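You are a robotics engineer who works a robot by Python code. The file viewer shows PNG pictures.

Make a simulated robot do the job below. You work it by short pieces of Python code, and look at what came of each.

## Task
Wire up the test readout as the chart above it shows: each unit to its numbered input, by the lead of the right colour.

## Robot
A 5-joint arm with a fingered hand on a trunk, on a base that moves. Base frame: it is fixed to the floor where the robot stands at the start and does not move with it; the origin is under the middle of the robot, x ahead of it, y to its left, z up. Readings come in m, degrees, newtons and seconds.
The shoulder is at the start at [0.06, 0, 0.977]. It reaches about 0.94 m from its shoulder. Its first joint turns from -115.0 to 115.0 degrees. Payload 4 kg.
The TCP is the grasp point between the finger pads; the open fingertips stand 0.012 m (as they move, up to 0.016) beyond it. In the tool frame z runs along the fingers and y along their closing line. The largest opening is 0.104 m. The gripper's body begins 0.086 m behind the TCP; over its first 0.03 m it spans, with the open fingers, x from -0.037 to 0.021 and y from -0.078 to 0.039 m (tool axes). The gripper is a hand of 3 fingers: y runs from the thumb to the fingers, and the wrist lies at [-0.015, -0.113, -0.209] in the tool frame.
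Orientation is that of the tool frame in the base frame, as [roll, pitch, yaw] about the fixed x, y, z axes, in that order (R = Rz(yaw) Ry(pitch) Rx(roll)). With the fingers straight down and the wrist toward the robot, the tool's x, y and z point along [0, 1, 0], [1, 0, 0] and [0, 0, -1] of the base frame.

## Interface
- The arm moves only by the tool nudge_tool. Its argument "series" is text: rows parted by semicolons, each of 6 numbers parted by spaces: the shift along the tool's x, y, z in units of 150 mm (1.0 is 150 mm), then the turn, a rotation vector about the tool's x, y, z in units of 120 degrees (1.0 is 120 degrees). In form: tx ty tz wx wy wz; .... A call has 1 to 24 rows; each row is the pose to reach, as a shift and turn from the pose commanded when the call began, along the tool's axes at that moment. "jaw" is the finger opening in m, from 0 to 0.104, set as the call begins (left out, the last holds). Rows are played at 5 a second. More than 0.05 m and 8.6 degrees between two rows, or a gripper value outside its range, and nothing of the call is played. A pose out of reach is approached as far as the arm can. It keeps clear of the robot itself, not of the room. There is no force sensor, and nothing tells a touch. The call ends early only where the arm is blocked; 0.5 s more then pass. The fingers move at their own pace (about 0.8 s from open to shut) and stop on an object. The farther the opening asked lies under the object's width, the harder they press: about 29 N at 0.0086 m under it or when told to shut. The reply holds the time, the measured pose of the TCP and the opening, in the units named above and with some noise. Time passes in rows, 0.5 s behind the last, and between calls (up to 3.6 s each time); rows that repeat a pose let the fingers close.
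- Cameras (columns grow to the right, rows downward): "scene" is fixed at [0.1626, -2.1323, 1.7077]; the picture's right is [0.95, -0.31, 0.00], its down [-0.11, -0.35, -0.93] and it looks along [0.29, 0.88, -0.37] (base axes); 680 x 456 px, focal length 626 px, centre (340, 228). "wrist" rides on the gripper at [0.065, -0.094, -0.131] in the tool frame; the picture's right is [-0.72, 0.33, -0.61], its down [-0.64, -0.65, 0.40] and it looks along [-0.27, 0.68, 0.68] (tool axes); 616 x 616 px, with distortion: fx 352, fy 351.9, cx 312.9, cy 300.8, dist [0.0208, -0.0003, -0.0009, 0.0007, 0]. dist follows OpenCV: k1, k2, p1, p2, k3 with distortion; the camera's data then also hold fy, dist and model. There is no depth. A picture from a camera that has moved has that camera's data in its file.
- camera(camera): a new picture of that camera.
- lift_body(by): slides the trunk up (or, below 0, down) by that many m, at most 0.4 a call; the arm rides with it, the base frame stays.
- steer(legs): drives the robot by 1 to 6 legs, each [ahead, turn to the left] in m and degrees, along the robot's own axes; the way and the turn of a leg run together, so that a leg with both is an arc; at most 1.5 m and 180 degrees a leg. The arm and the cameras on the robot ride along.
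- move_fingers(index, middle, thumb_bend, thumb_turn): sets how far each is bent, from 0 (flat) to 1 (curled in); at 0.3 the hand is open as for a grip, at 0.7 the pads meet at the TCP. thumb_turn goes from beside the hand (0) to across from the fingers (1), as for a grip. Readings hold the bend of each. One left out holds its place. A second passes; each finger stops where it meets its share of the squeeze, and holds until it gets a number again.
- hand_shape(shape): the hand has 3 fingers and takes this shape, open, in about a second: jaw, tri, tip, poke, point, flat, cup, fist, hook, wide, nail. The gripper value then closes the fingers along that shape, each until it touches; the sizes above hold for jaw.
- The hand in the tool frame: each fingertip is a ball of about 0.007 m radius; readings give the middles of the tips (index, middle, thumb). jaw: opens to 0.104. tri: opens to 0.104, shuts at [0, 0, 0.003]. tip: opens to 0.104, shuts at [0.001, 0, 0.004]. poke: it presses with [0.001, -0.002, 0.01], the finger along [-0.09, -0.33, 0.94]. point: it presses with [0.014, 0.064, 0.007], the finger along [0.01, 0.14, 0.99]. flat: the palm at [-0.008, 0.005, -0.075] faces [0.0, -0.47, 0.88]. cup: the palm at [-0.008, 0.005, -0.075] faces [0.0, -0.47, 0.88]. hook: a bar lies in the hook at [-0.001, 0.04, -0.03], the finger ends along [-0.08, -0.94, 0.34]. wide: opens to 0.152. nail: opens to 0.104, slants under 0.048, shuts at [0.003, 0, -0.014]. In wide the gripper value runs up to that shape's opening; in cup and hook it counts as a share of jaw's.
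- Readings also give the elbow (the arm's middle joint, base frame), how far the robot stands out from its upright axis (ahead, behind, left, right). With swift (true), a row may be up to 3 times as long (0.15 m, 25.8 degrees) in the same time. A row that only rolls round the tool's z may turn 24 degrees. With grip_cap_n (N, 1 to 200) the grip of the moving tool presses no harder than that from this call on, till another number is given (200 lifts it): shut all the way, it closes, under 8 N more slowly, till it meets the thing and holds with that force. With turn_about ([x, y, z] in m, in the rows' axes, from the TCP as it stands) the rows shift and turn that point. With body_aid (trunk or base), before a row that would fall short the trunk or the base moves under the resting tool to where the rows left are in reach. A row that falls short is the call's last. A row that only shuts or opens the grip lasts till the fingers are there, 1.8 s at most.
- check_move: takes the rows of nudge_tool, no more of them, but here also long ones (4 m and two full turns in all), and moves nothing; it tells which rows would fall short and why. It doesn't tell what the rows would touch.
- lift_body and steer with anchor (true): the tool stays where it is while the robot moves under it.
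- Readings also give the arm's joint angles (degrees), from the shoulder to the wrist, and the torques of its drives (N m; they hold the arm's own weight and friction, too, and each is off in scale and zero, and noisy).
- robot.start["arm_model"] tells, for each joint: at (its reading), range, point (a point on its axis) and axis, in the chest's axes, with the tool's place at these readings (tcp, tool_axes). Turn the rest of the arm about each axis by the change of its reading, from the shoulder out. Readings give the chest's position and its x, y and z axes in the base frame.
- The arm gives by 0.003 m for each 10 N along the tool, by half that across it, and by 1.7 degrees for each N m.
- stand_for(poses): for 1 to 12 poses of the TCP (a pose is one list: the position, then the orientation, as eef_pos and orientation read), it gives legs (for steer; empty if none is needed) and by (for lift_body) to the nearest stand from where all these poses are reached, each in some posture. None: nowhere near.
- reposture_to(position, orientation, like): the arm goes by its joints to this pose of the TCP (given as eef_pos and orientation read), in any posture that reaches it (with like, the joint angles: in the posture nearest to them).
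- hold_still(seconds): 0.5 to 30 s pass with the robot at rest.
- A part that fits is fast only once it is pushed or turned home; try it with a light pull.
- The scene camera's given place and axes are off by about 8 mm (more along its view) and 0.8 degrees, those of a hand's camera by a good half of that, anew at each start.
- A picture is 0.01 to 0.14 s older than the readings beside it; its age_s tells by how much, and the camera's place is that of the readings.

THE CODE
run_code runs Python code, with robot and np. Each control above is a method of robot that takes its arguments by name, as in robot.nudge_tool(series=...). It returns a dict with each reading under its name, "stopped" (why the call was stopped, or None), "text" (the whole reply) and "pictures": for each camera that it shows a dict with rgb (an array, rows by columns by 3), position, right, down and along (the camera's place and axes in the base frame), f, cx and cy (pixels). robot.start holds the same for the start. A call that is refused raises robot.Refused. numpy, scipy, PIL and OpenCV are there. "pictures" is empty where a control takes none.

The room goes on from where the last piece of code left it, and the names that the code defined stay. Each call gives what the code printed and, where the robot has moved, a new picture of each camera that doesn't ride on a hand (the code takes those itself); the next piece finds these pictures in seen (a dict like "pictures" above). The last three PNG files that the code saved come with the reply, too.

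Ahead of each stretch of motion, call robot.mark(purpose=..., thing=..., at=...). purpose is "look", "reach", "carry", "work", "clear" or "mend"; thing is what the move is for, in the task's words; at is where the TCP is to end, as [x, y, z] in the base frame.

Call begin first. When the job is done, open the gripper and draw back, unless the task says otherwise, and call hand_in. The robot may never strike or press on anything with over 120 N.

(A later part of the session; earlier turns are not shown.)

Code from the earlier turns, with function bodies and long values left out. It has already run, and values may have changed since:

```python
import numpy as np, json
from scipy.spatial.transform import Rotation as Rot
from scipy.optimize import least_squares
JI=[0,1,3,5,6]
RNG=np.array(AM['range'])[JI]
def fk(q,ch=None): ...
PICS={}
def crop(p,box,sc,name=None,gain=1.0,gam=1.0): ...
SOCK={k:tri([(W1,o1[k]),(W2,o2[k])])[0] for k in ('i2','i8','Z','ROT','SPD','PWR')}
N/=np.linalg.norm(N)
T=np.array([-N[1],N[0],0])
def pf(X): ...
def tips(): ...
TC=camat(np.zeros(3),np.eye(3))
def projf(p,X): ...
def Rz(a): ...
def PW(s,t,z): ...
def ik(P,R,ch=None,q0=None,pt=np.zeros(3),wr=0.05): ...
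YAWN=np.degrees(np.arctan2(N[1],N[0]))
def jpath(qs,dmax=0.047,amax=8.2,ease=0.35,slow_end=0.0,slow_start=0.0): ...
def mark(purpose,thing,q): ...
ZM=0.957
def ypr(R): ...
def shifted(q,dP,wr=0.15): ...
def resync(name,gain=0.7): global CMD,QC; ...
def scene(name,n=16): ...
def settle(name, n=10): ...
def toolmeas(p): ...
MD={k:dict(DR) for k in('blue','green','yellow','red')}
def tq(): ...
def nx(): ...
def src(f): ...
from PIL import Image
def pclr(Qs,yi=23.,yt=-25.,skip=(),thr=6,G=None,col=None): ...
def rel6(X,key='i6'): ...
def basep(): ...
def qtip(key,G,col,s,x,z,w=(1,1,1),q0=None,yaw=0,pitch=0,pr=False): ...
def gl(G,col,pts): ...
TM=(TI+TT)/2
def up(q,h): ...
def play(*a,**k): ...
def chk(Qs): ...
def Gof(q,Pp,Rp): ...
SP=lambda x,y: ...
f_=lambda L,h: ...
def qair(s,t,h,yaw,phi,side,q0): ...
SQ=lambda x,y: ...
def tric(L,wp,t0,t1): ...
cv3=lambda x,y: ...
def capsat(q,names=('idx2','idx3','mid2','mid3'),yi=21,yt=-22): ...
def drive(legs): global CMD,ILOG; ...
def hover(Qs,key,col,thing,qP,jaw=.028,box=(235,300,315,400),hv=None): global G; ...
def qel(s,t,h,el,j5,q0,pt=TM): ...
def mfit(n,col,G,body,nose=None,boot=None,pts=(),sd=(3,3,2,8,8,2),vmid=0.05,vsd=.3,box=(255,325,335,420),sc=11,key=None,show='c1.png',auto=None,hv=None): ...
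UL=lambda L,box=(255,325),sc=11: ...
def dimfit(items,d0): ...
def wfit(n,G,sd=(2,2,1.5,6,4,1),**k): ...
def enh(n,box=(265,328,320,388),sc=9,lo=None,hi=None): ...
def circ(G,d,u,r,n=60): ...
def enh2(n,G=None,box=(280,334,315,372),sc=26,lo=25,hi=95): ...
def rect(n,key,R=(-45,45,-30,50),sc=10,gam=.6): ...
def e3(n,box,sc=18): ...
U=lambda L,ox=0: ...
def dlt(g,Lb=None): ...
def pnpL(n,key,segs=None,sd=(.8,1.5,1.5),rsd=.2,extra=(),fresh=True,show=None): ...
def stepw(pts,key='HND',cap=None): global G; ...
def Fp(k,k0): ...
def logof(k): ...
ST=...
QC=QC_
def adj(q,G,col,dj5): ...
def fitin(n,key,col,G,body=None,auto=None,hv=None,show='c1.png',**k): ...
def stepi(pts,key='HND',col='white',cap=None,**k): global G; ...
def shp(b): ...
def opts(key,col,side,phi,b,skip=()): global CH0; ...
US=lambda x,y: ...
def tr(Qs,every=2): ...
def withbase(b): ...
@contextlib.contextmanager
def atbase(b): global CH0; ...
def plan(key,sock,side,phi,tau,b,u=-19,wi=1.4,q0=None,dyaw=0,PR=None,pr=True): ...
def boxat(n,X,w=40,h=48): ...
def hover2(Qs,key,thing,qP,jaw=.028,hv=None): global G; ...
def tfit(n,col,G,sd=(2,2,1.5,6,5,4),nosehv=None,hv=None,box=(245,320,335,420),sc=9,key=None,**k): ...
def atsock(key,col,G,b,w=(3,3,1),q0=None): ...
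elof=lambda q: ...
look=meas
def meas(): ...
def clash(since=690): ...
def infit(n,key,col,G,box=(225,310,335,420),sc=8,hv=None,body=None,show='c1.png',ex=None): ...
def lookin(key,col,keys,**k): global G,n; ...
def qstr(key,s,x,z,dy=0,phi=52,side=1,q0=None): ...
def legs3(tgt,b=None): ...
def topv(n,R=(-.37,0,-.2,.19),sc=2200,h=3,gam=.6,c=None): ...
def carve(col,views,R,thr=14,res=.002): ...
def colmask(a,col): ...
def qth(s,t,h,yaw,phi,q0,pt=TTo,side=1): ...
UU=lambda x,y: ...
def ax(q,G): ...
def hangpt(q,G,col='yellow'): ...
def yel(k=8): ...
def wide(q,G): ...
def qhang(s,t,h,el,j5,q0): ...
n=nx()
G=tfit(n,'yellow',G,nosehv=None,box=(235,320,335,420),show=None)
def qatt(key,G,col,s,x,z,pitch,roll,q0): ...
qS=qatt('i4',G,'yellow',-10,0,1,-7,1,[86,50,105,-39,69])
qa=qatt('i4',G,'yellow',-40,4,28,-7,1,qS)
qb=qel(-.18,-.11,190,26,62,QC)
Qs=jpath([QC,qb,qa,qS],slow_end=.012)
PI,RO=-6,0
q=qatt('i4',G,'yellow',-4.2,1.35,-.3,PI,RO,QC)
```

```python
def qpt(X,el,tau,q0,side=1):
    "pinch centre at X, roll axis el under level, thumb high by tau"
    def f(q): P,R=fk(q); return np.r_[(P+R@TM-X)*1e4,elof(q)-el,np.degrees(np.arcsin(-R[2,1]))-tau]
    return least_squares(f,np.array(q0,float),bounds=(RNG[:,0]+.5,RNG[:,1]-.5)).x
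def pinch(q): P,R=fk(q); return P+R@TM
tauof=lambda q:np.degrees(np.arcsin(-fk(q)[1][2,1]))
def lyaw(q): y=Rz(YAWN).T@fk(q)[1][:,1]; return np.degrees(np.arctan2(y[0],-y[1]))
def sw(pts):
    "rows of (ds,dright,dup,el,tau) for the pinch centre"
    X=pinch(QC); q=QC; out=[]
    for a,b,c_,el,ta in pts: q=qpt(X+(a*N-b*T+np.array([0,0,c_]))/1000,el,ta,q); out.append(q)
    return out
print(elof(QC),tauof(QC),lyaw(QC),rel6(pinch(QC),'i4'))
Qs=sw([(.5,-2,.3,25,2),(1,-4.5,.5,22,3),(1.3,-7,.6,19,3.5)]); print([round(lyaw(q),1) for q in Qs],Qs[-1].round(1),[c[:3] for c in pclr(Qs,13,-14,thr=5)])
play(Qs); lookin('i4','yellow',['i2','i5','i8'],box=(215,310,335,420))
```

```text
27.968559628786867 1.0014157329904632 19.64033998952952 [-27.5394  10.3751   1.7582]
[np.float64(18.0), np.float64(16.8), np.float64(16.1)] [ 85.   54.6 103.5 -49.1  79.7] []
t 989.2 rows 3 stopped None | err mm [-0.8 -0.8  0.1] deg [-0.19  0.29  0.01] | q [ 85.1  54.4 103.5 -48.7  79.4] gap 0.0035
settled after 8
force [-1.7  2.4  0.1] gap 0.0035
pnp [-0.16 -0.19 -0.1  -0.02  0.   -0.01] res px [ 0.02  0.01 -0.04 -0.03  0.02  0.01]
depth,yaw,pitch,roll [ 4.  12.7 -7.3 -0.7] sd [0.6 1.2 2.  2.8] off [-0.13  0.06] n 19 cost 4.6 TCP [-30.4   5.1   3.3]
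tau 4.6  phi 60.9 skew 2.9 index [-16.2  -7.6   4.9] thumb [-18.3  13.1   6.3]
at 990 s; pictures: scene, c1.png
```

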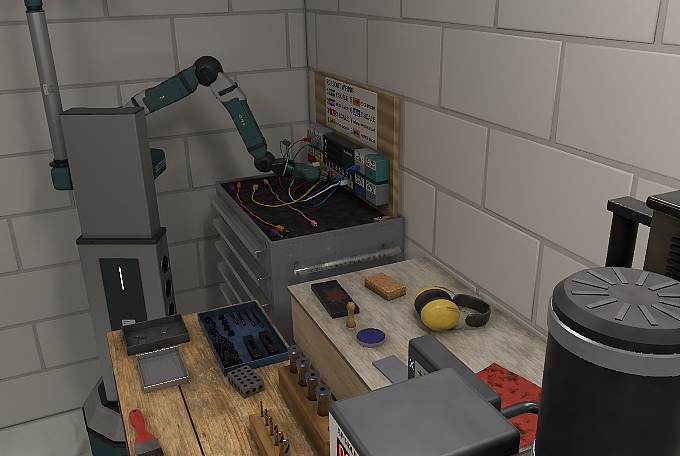

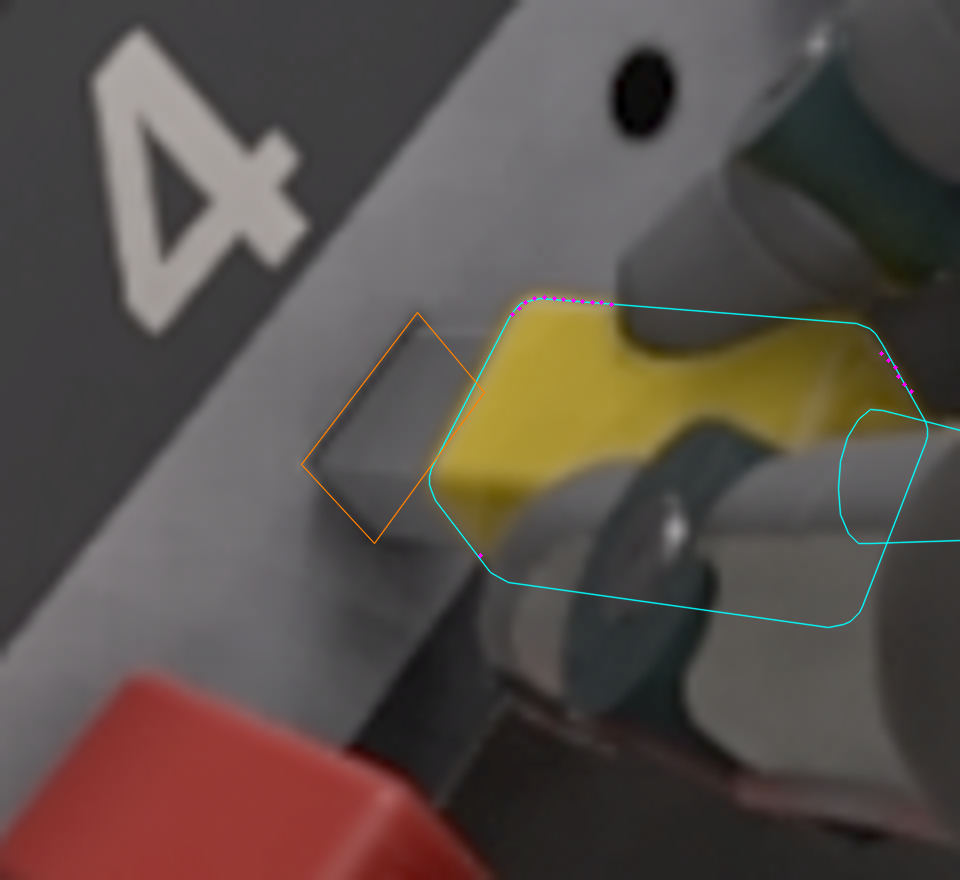

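```python
print(tips(),ST['bend']); Pt,Rt=toolmeas(PICS[n]); print('index',rel6(Pt+Rt@tips()[0],'i4').round(1),'thumb',rel6(Pt+Rt@tips()[2],'i4').round(1))
m='w%d'%(int(n[1:])-1); Pt,Rt=toolmeas(PICS[m]); tp_=np.array(PICS[m]['st']['fingertips']); print(tp_,'index',rel6(Pt+Rt@tp_[0],'i4').round(1),'thumb',rel6(Pt+Rt@tp_[2],'i4').round(1))
Image.fromarray(np.vstack([np.array(crop(PICS[k],(240,320,350,400),13,gam=.55)) for k in (m,n)])).resize((1100,1600)).save('c1.png')
```

```text
[[ 0.0009  0.0098  0.0048]
 [-0.0092 -0.002  -0.0587]
 [ 0.0002 -0.011   0.004 ]] [0.66, 1.0, 0.67, 1.0]
index [-23.1  13.1   1.8] thumb [-29.9  -6.6   2.7]
[[ 0.      0.0106  0.005 ]
 [-0.0091 -0.0028 -0.054 ]
 [-0.0011 -0.0129  0.0035]] index [-24.7  20.5   0.8] thumb [-34.3  -1.    1.3]
at 990 s; pictures: c1.png
```

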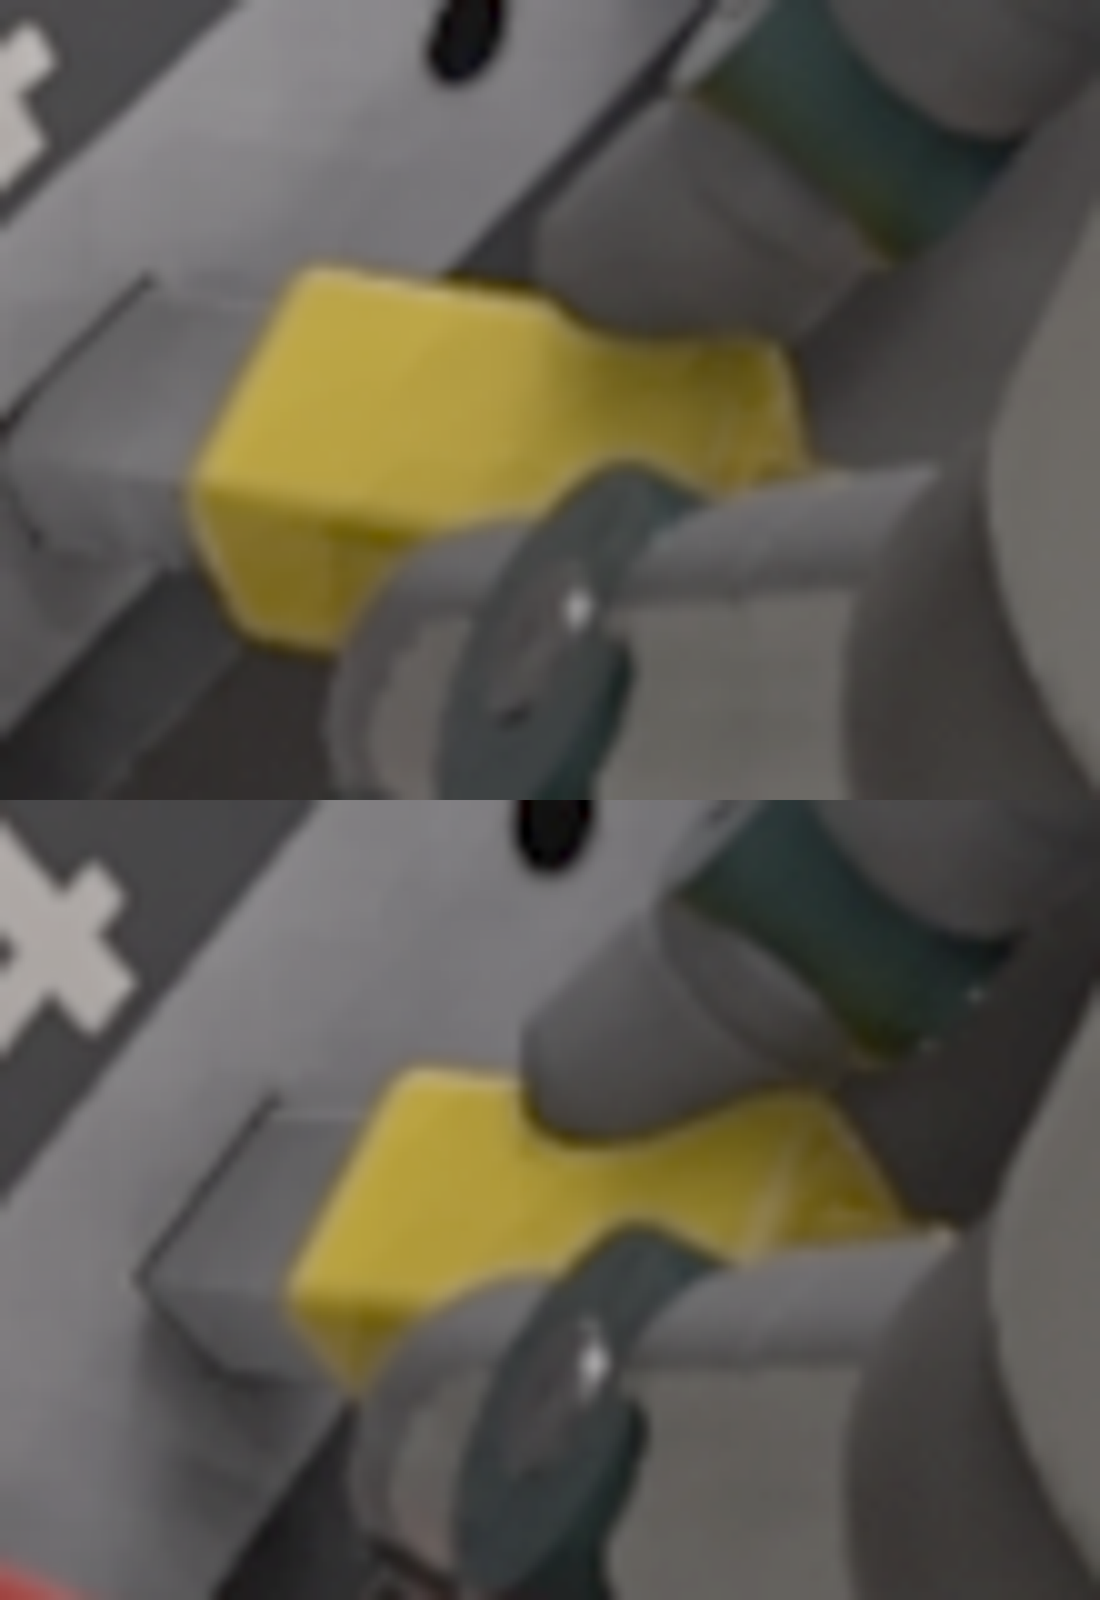

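```python
U2=lambda L:[(x/10-.5+240,(y-800)/10-.5+320) for x,y in L]
bd=U2([(415,1068),(470,1072),(518,1077),(398,1077),(350,1180),(320,1238),(289,1297),(295,1312),(325,1358),(352,1398),(820,1100),(850,1145),(900,1215)])
g=G
for _ in range(3): g=infit(n,'i4','yellow',g,body=bd,ex=np.ones((616,616),np.uint8),box=(235,310,355,420))
Pt,Rt=toolmeas(PICS[n]); print('axis at u=-19',rel6(Pt+Rt@(g[0]+g[1]@[-.019,0,0]),'i4').round(1),'pinch',rel6(Pt+Rt@TM,'i4').round(1))
```

```text
depth,yaw,pitch,roll [ 3.8 12.6 -6.7 -2.2] sd [0.6 1.5 2.2 2.1] off [-0.12  0.04] n 13 cost 4.0 TCP [-30.4   5.1   3.3]
tau 6.0  phi 61.5 skew 3.1 index [-16.   -7.8   4.4] thumb [-18.1  12.8   6.3]
depth,yaw,pitch,roll [ 3.7 12.5 -6.4 -2.6] sd [0.6 1.5 2.3 2.1] off [-0.12  0.04] n 13 cost 3.9 TCP [-30.4   5.1   3.3]
tau 6.4  phi 61.8 skew 3.3 index [-15.9  -7.9   4.2] thumb [-18.1  12.7   6.3]
depth,yaw,pitch,roll [ 3.7 12.5 -6.4 -2.6] sd [0.6 1.5 2.3 2.1] off [-0.12  0.04] n 13 cost 3.8 TCP [-30.4   5.1   3.3]
tau 6.5  phi 61.7 skew 3.3 index [-15.9  -7.9   4.2] thumb [-18.1  12.7   6.3]
axis at u=-19 [-27.3   6.2  -3.1] pinch [-27.5   3.5   2.3]
at 990 s; pictures: c1.png
```

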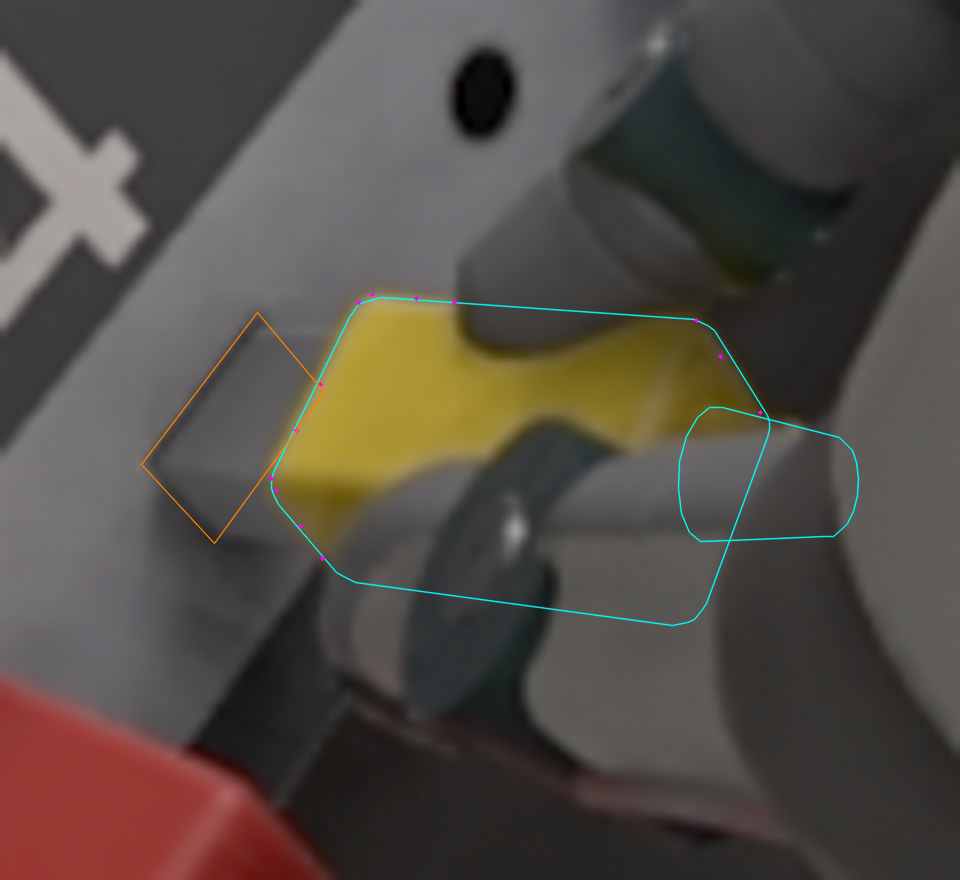

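```python
G=g; mark('mend','yellow lead',QC); play([QC],jaw=.022,cap=6.5); lookin('i4','yellow',['i2','i5','i8'],box=(235,300,355,420))
Pt,Rt=toolmeas(PICS[n]); print('axis at u=-19',rel6(Pt+Rt@(G[0]+G[1]@[-.019,0,0]),'i4').round(1),'pinch',rel6(Pt+Rt@TM,'i4').round(1))
```

```text
t 991.7 rows 1 stopped None | err mm [-0.4 -0.1  0.4] deg [-0.19  0.29  0.06] | q [ 85.   54.5 103.4 -48.7  79.4] gap 0.0229
force [-0.1  0.2  0.1] gap 0.0229
pnp [-0.34 -0.62 -0.41 -0.03  0.02 -0.05] res px [ 0.02  0.   -0.03 -0.01  0.02  0.01]
depth,yaw,pitch,roll [ 3.8 12.5 -6.4 -2.6] sd [3. 4. 4. 4.] off [0. 0.] n 0 cost 0.0 TCP [-30.2   5.1   3.1]
tau 6.4  phi 61.8 skew 3.2 index [-16.5 -17.3   2.7] thumb [-19.6  20.2   7.7]
axis at u=-19 [-27.2   6.   -3.1] pinch [-27.3   3.6   2.1]
at 992 s; pictures: scene, c1.png
```

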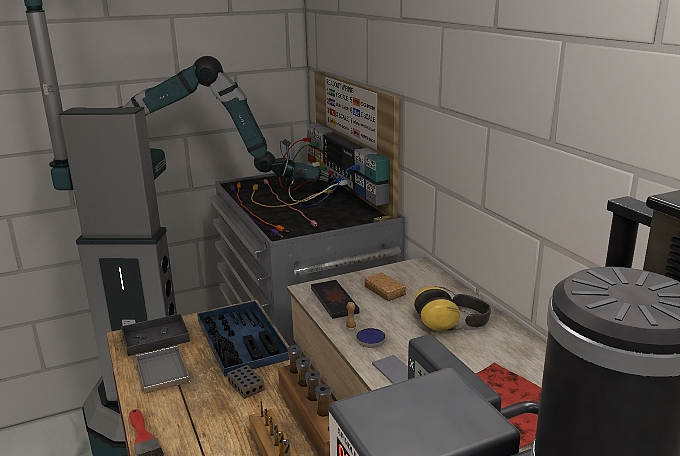

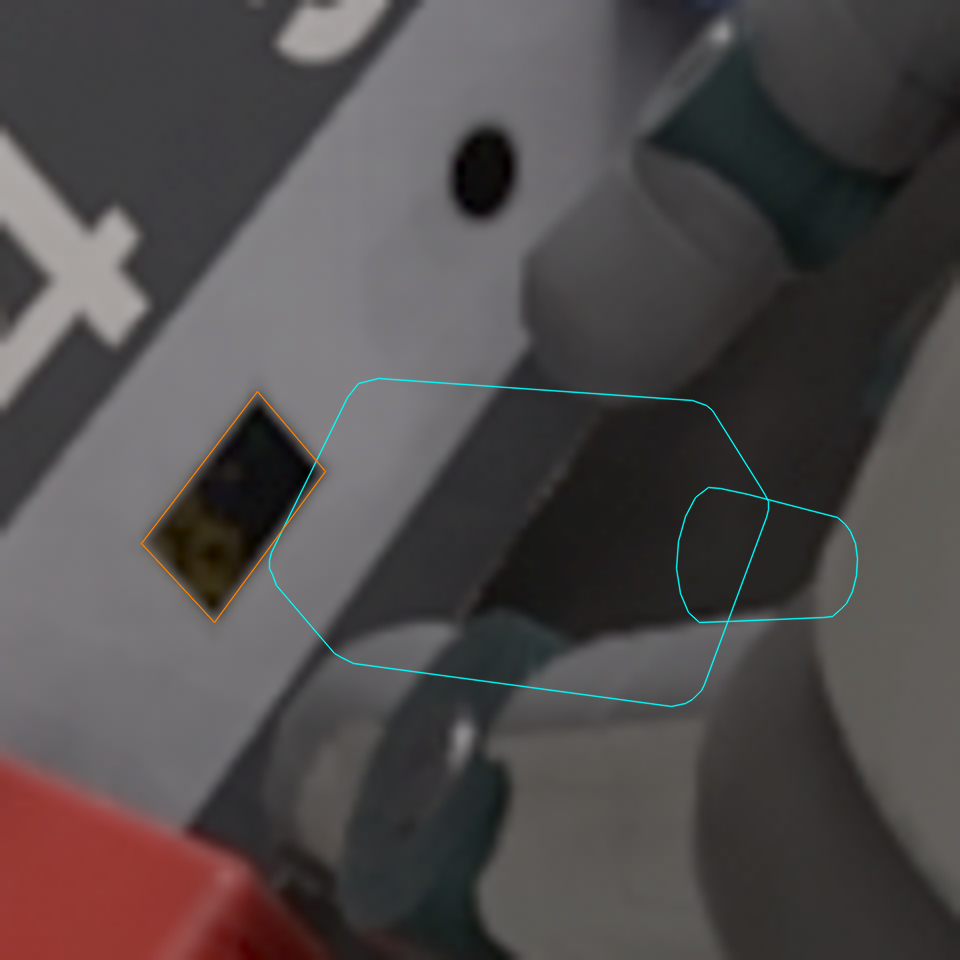

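```python
c=scene('s_'+n); crop(c,(220,130,400,240),10,gam=.7).save('c1.png'); crop(PICS[n],(0,0,616,616),2,gam=.7).save('c2.png')
```

```text
at 992 s; pictures: c1.png, c2.png
```

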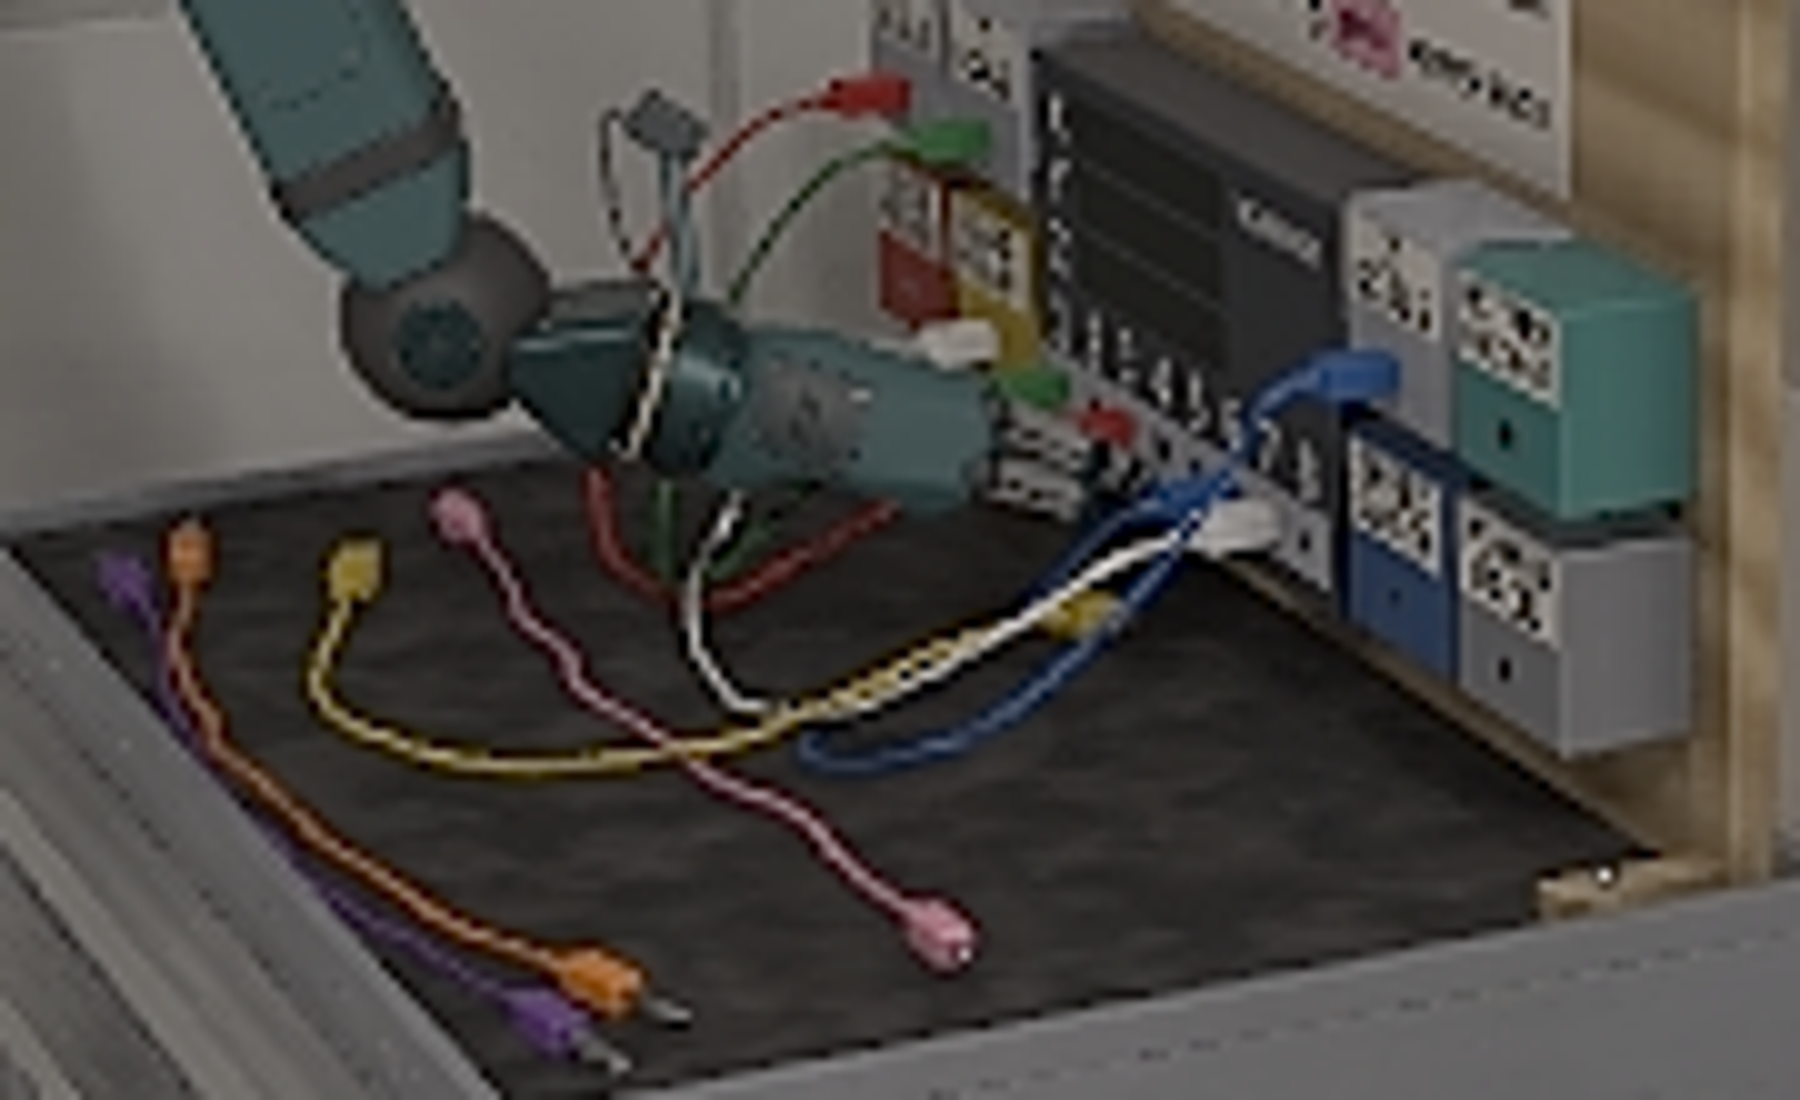

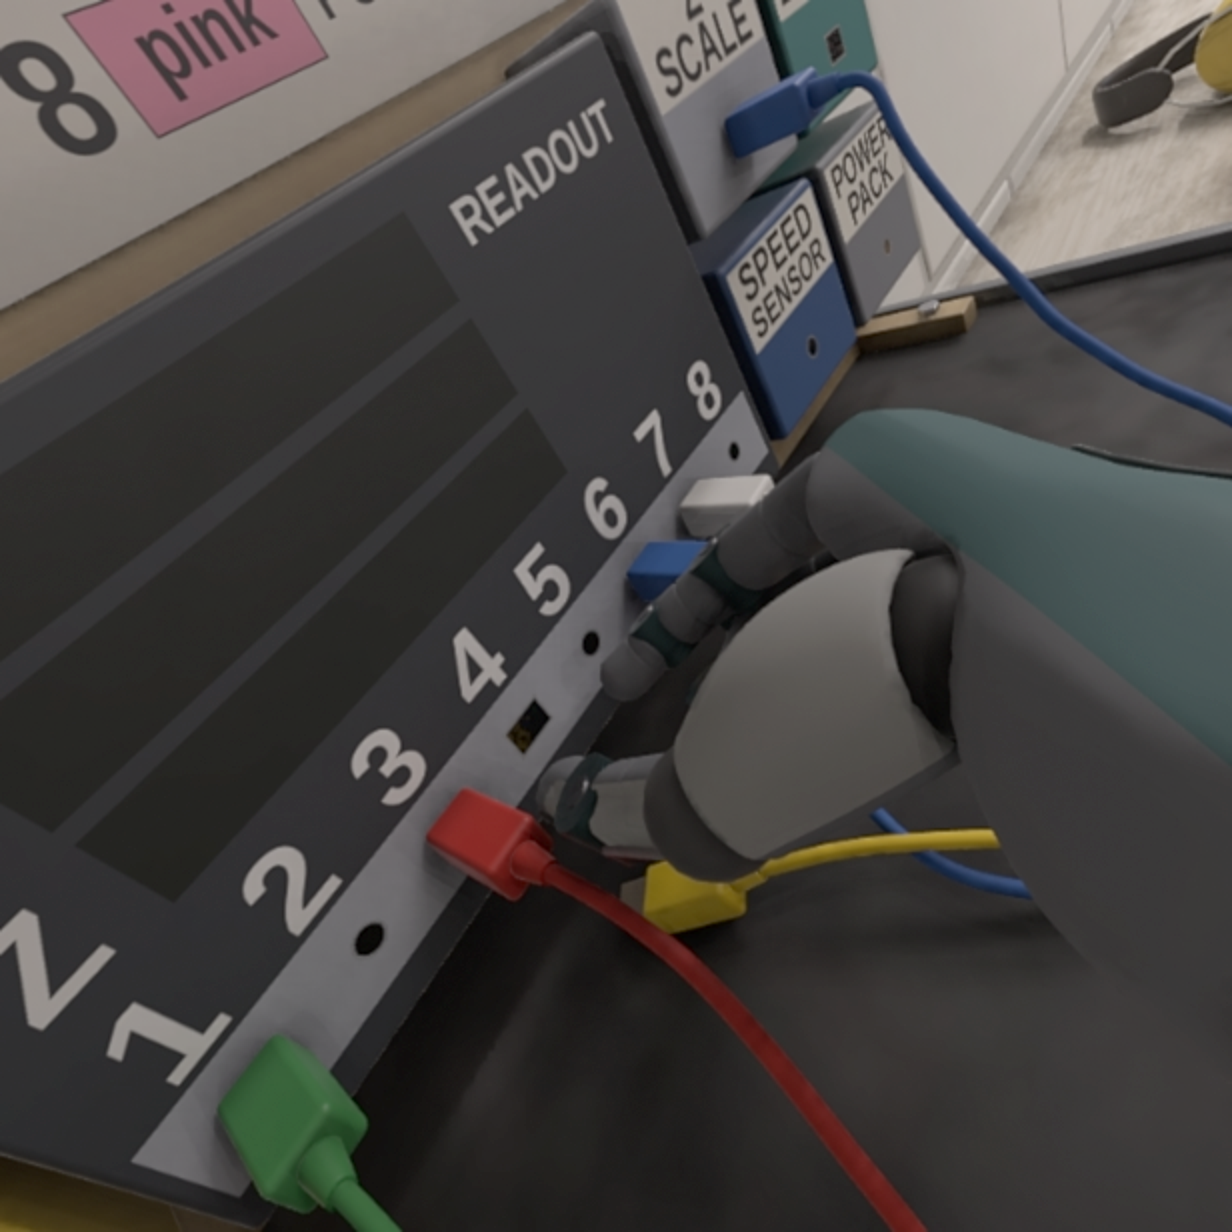

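```python
ks=['w%d'%i for i in (206,208,210,211,212,213,214,215)]
for k in ks:
    s=logof(k); P,R=toolmeas(PICS[k]); q=np.array(s['joint angles'])[JI]; x,y,h=s['robot x, y, heading']
    print(k,s['time_s'],s['shape'],s['finger_gap'],q.round(0),'base',pf(np.array([x,y,0]))[:2].round(2),round(h-YAWN),rel6(P,'i3').round(0),'tau %.0f el %.0f'%(np.degrees(np.arcsin(-R[2,1])),np.degrees(np.arcsin(-(R@[0,.6,.8])[2]))))
Image.fromarray(np.vstack([np.hstack([np.array(crop(PICS[k],(200,280,380,460),2.6,gam=.7)) for k in r]) for r in (ks[:4],ks[4:])])).save('c1.png')
```

```text
w206 385.8 fingers 0.0113 [ -12.   47.   84.   38. -161.] base [-0.71 -0.18] 0 [-23. -19.  -1.] tau 47 el 79
w208 387.6 fingers 0.0113 [ -12.   48.   81.   43. -160.] base [-0.71 -0.18] 0 [-22. -18.   1.] tau 45 el 81
w210 390.9 fingers 0.0119 [ -12.   49.   78.   44. -159.] base [-0.71 -0.18] 0 [-14. -18.   2.] tau 45 el 81
w211 392.9 fingers 0.0384 [ -12.   49.   79.   43. -160.] base [-0.71 -0.18] 0 [-13. -20.  -0.] tau 45 el 81
w212 395.0 fingers 0.0063 [ -12.   45.   87.   39. -155.] base [-0.71 -0.18] 0 [-45. -14.  -4.] tau 45 el 81
w213 397.5 fingers 0.0091 [ -12.   46.   84.   41. -155.] base [-0.71 -0.18] 0 [-36. -15.  -3.] tau 45 el 81
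w214 398.6 fingers 0.0099 [ -12.   47.   83.   41. -155.] base [-0.71 -0.18] 0 [-33. -14.  -2.] tau 45 el 81
w215 400.6 fingers 0.0194 [ -12.   45.   86.   40. -155.] base [-0.71 -0.18] 0 [-40. -16.  -3.] tau 45 el 81
at 992 s; pictures: c1.png
```

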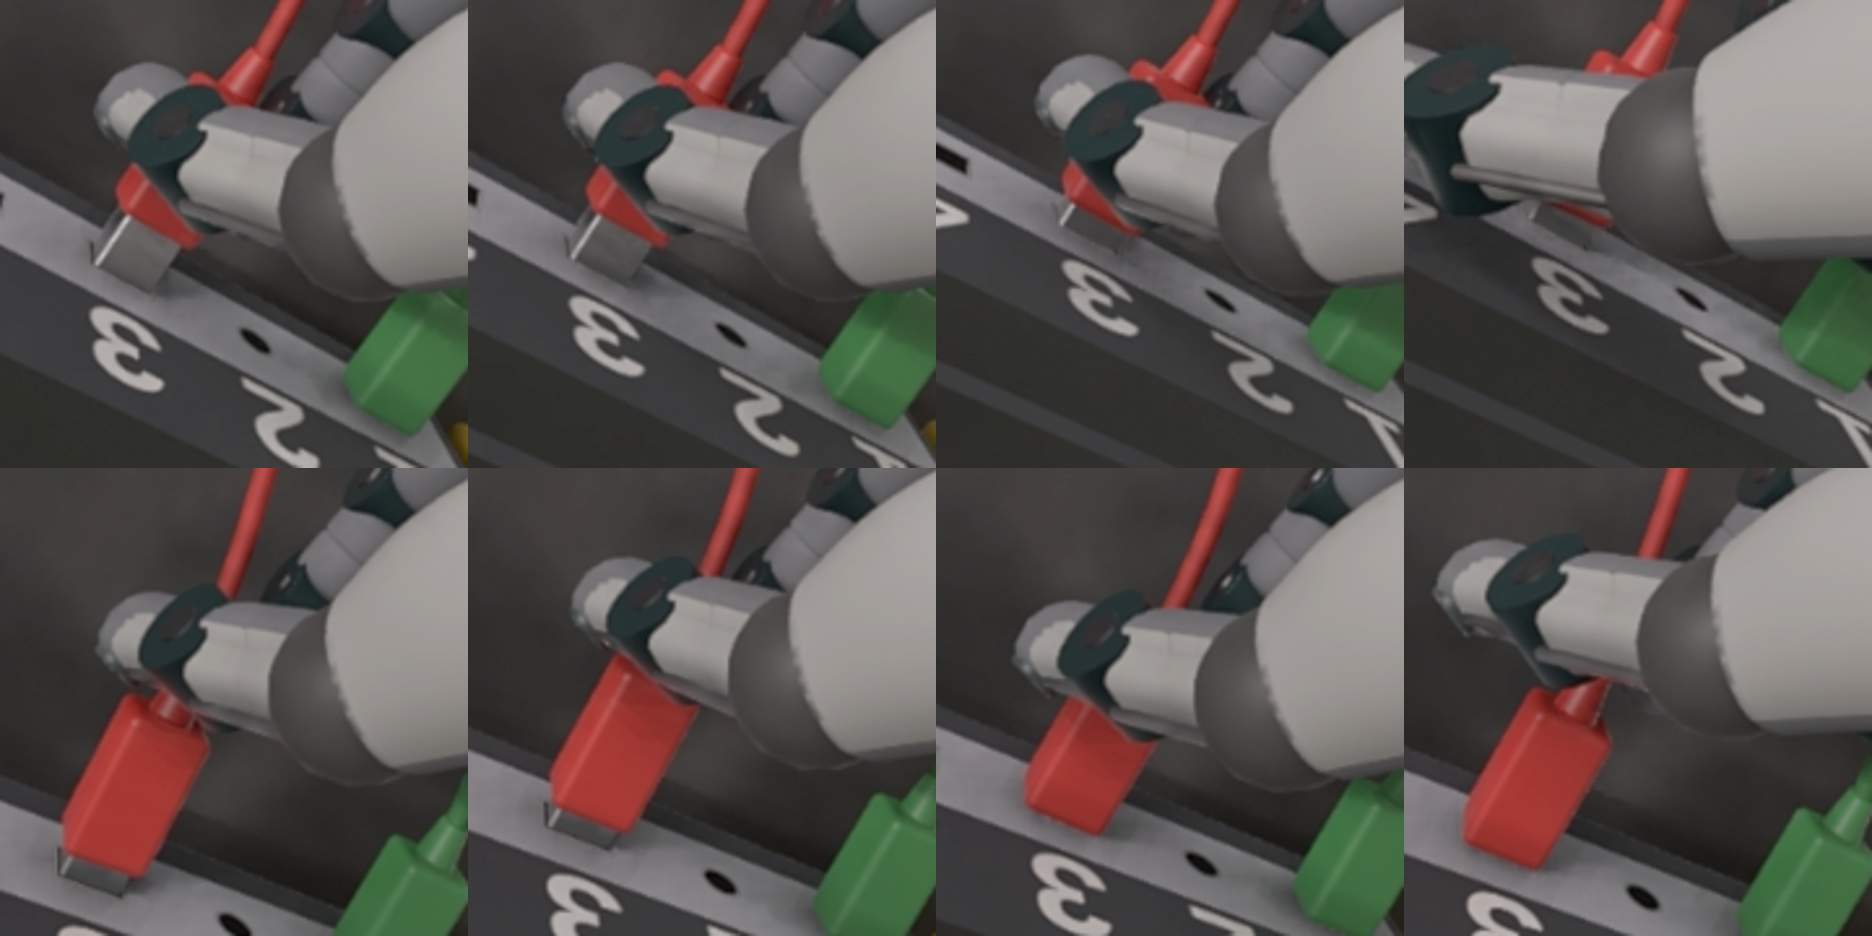

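```python
resync(n,.8)
Xl=PW(-.03,-.135,ZM+.008)
for s,t,h,el,j5 in ((-.10,-.10,110,35,80),(-.11,-.07,110,35,80),(-.12,-.09,120,40,90),(-.10,-.17,120,35,80)):
    q=qel(s,t,h,el,j5,QC); P,R=fk(q); print(q.round(0),[projf(TC,R.T@(X-P))[0].round() for X in (Xl,PW(-.10,-.165,ZM+.03),PW(-.17,-.17,ZM+.01))])
```

```text
[ 85.  36. 119. -30.  80.] [array([297., 357.]), array([382., 338.]), array([486., 377.])]
[ 83.  34. 123. -32.  80.] [array([309., 323.]), array([390., 304.]), array([487., 341.])]
[ 84.  31. 122. -24.  90.] [array([282., 331.]), array([356., 304.]), array([451., 324.])]
[ 91.  37. 114. -26.  80.] [array([257., 447.]), array([344., 431.]), array([456., 470.])]
at 992 s; pictures: none, as the robot has not moved
```

```python
q=qel(-.10,-.19,125,35,80,QC); Qs=jpath([QC,sw([(-12,3,14,22,3)])[0],q],slow_start=.02); print(pclr(Qs,18,-19,thr=4),chk(Qs)[:22]); mark('mend','yellow lead',q); play(Qs,jaw=.028)
n=nx(); settle(n); crop(PICS[n],(140,330,616,616),3.6,gam=.65).save('c1.png'); Image.fromarray(topv(n,(-.25,.03,-.25,0.0),3500,h=8)).save('c2.png')
```

```text
[] every row is in reach

t 993.1 rows 4 stopped None | err mm [ 0.4 -0.5 -1.2] deg [-0.06 -0.04  0.11] | q [ 92.2  37.1 112.2 -24.4  80. ] gap 0.0271
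settled after 5
at 993 s; pictures: scene, c1.png, c2.png
```

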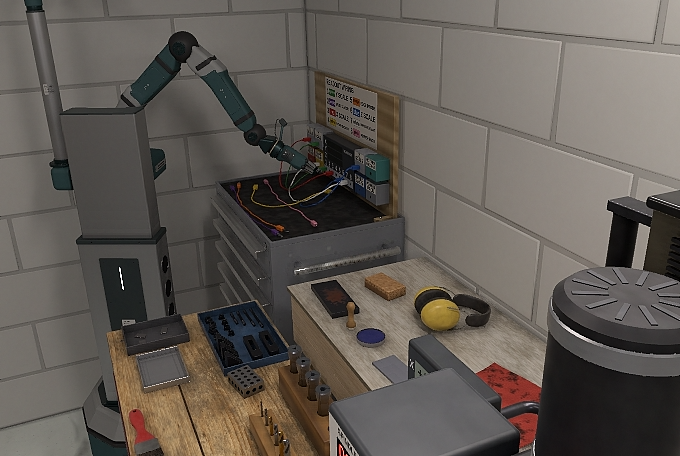

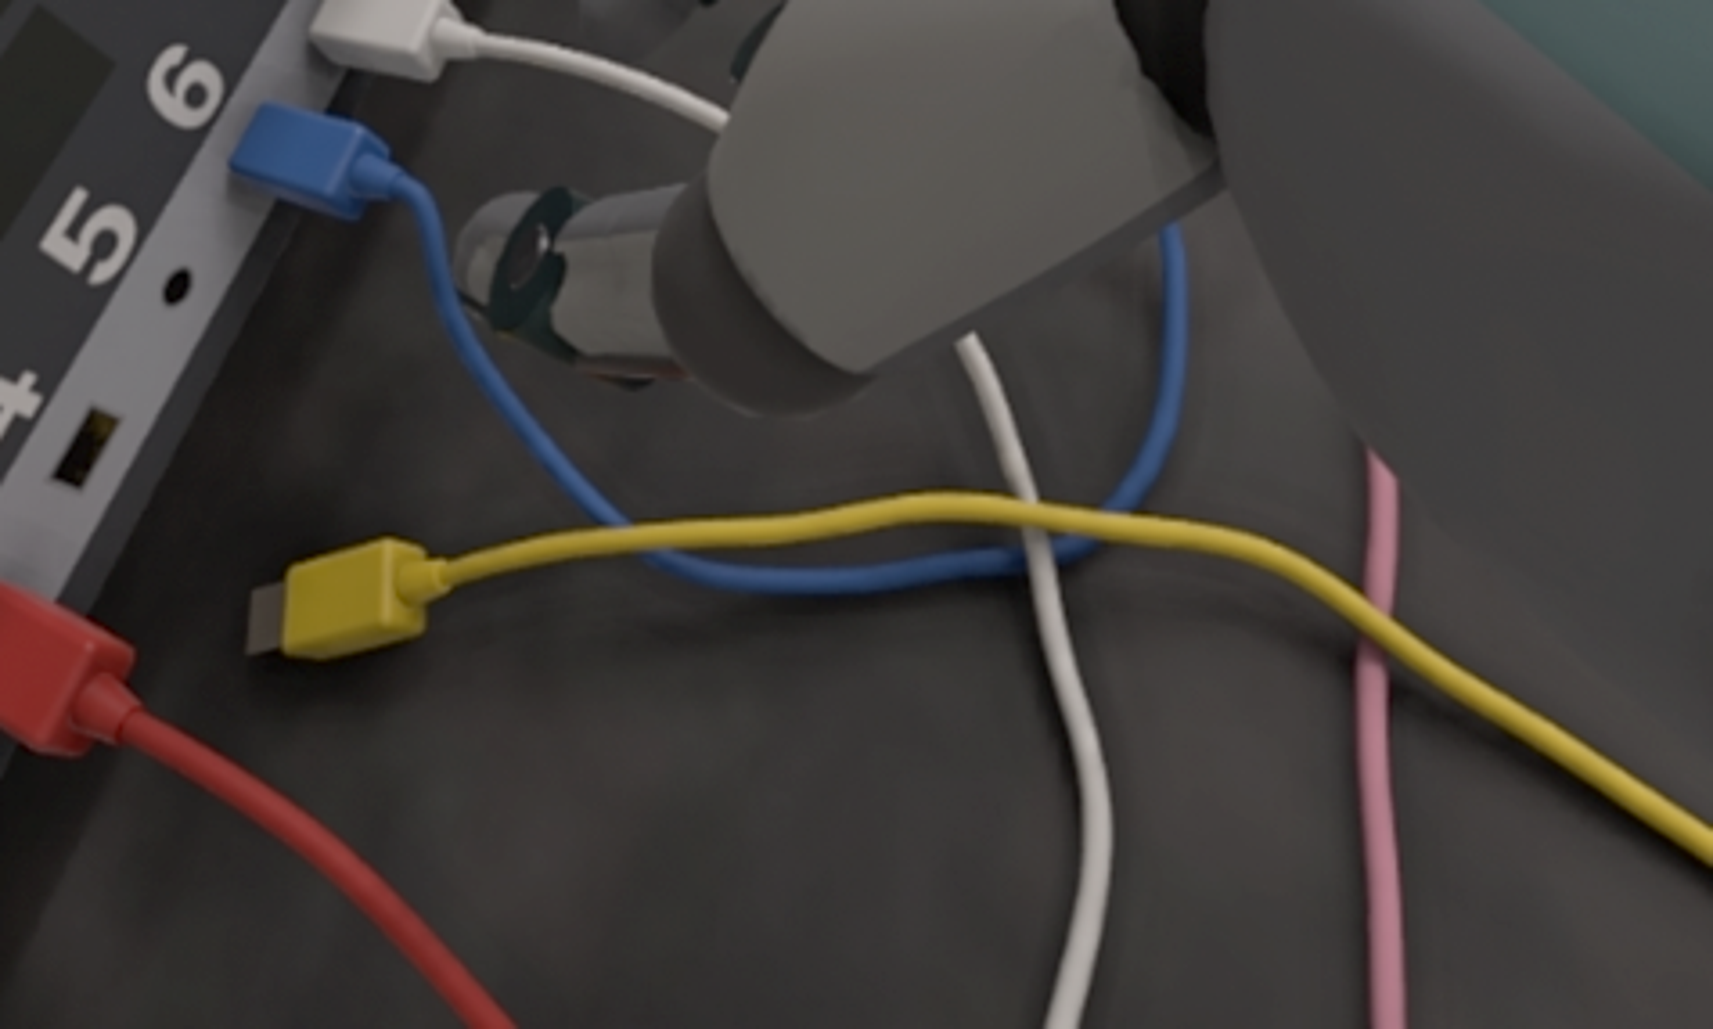

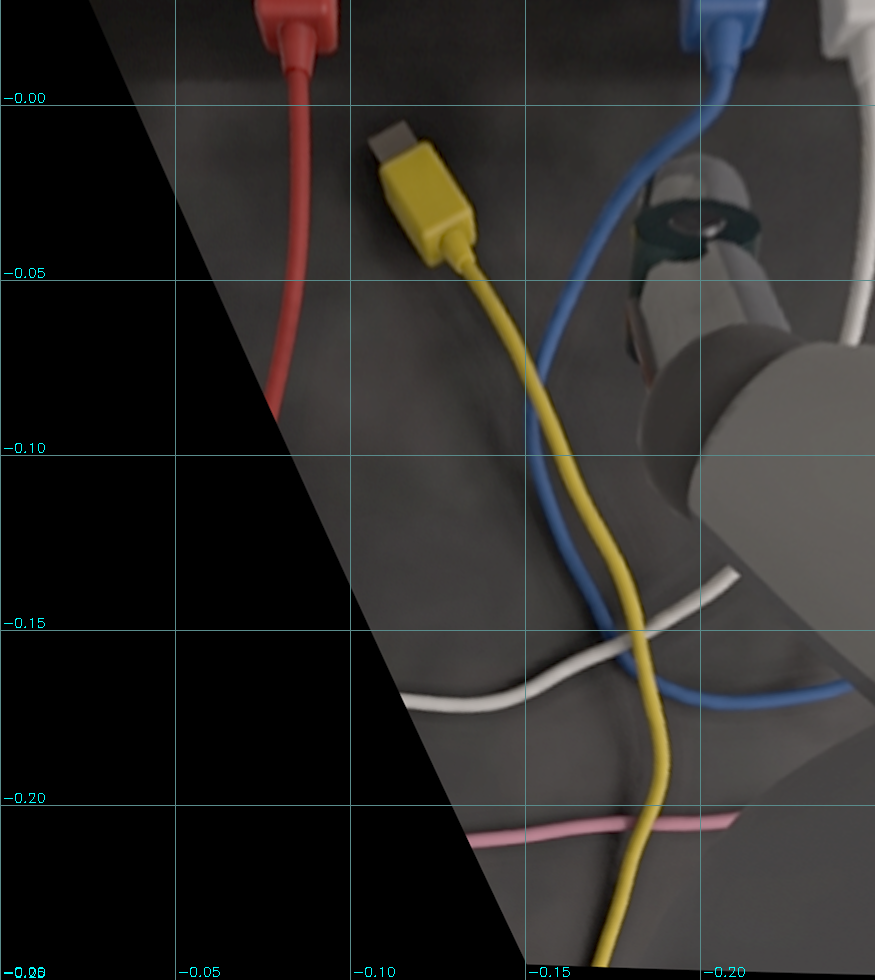

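```python
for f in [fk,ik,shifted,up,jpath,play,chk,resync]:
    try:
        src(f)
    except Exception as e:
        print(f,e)
n=nx(); settle(n)
Image.fromarray(PICS[n]['rgb'].astype(np.uint8)).resize((1232,1232),Image.BICUBIC).save('c1.png')
c=scene('s_now'); Image.fromarray(np.clip(c['rgb'],0,255).astype(np.uint8)).resize((1360,912),Image.BICUBIC).save('c2.png')
Image.fromarray(topv(n,R=(-.30,0.03,-.3,.1),sc=2800)).save('c3.png')
print(QC,basep(),ST['finger_gap'])
```

```text
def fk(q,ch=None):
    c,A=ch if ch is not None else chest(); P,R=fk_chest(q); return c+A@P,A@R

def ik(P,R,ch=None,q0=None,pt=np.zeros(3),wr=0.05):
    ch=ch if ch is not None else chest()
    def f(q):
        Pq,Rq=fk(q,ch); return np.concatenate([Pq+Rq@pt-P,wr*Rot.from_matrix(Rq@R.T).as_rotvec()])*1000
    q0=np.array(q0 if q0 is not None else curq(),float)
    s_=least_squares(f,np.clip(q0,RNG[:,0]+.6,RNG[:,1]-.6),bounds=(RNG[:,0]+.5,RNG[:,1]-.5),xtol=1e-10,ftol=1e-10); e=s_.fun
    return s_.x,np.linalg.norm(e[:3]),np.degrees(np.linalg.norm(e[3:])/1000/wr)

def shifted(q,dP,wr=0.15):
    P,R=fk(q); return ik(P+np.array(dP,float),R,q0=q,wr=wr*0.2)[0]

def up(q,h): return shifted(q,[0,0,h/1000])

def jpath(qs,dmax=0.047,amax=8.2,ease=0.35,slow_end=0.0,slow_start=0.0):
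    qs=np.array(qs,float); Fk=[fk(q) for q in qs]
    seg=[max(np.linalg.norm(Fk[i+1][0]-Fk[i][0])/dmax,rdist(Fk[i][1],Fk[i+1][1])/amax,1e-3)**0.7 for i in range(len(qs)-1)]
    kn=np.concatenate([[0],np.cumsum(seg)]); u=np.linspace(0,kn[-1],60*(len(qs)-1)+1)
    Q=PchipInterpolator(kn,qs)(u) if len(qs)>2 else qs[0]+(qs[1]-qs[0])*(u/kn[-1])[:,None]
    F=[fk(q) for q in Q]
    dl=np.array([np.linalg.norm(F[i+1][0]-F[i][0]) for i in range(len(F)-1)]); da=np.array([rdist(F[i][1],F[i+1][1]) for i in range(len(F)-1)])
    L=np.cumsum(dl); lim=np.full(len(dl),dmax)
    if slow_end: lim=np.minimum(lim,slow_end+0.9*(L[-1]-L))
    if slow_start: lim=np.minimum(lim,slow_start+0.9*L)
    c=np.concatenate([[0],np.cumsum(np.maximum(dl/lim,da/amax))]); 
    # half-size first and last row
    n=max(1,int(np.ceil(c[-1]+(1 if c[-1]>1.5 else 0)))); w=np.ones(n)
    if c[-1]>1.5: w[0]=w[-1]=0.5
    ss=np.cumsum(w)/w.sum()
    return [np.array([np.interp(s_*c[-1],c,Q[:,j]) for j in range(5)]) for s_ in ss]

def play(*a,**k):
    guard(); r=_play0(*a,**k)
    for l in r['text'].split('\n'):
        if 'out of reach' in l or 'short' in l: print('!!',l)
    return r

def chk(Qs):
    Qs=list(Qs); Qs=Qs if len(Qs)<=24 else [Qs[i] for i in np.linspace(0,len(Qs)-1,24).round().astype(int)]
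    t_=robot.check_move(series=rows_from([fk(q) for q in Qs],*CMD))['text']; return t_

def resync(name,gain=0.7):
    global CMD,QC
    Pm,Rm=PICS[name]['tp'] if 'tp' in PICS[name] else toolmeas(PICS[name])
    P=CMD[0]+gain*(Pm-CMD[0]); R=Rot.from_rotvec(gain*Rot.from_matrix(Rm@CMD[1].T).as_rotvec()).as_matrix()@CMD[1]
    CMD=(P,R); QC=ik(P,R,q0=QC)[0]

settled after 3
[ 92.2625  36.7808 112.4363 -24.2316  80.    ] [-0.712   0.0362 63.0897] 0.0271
at 993 s; pictures: c1.png, c2.png, c3.png
```

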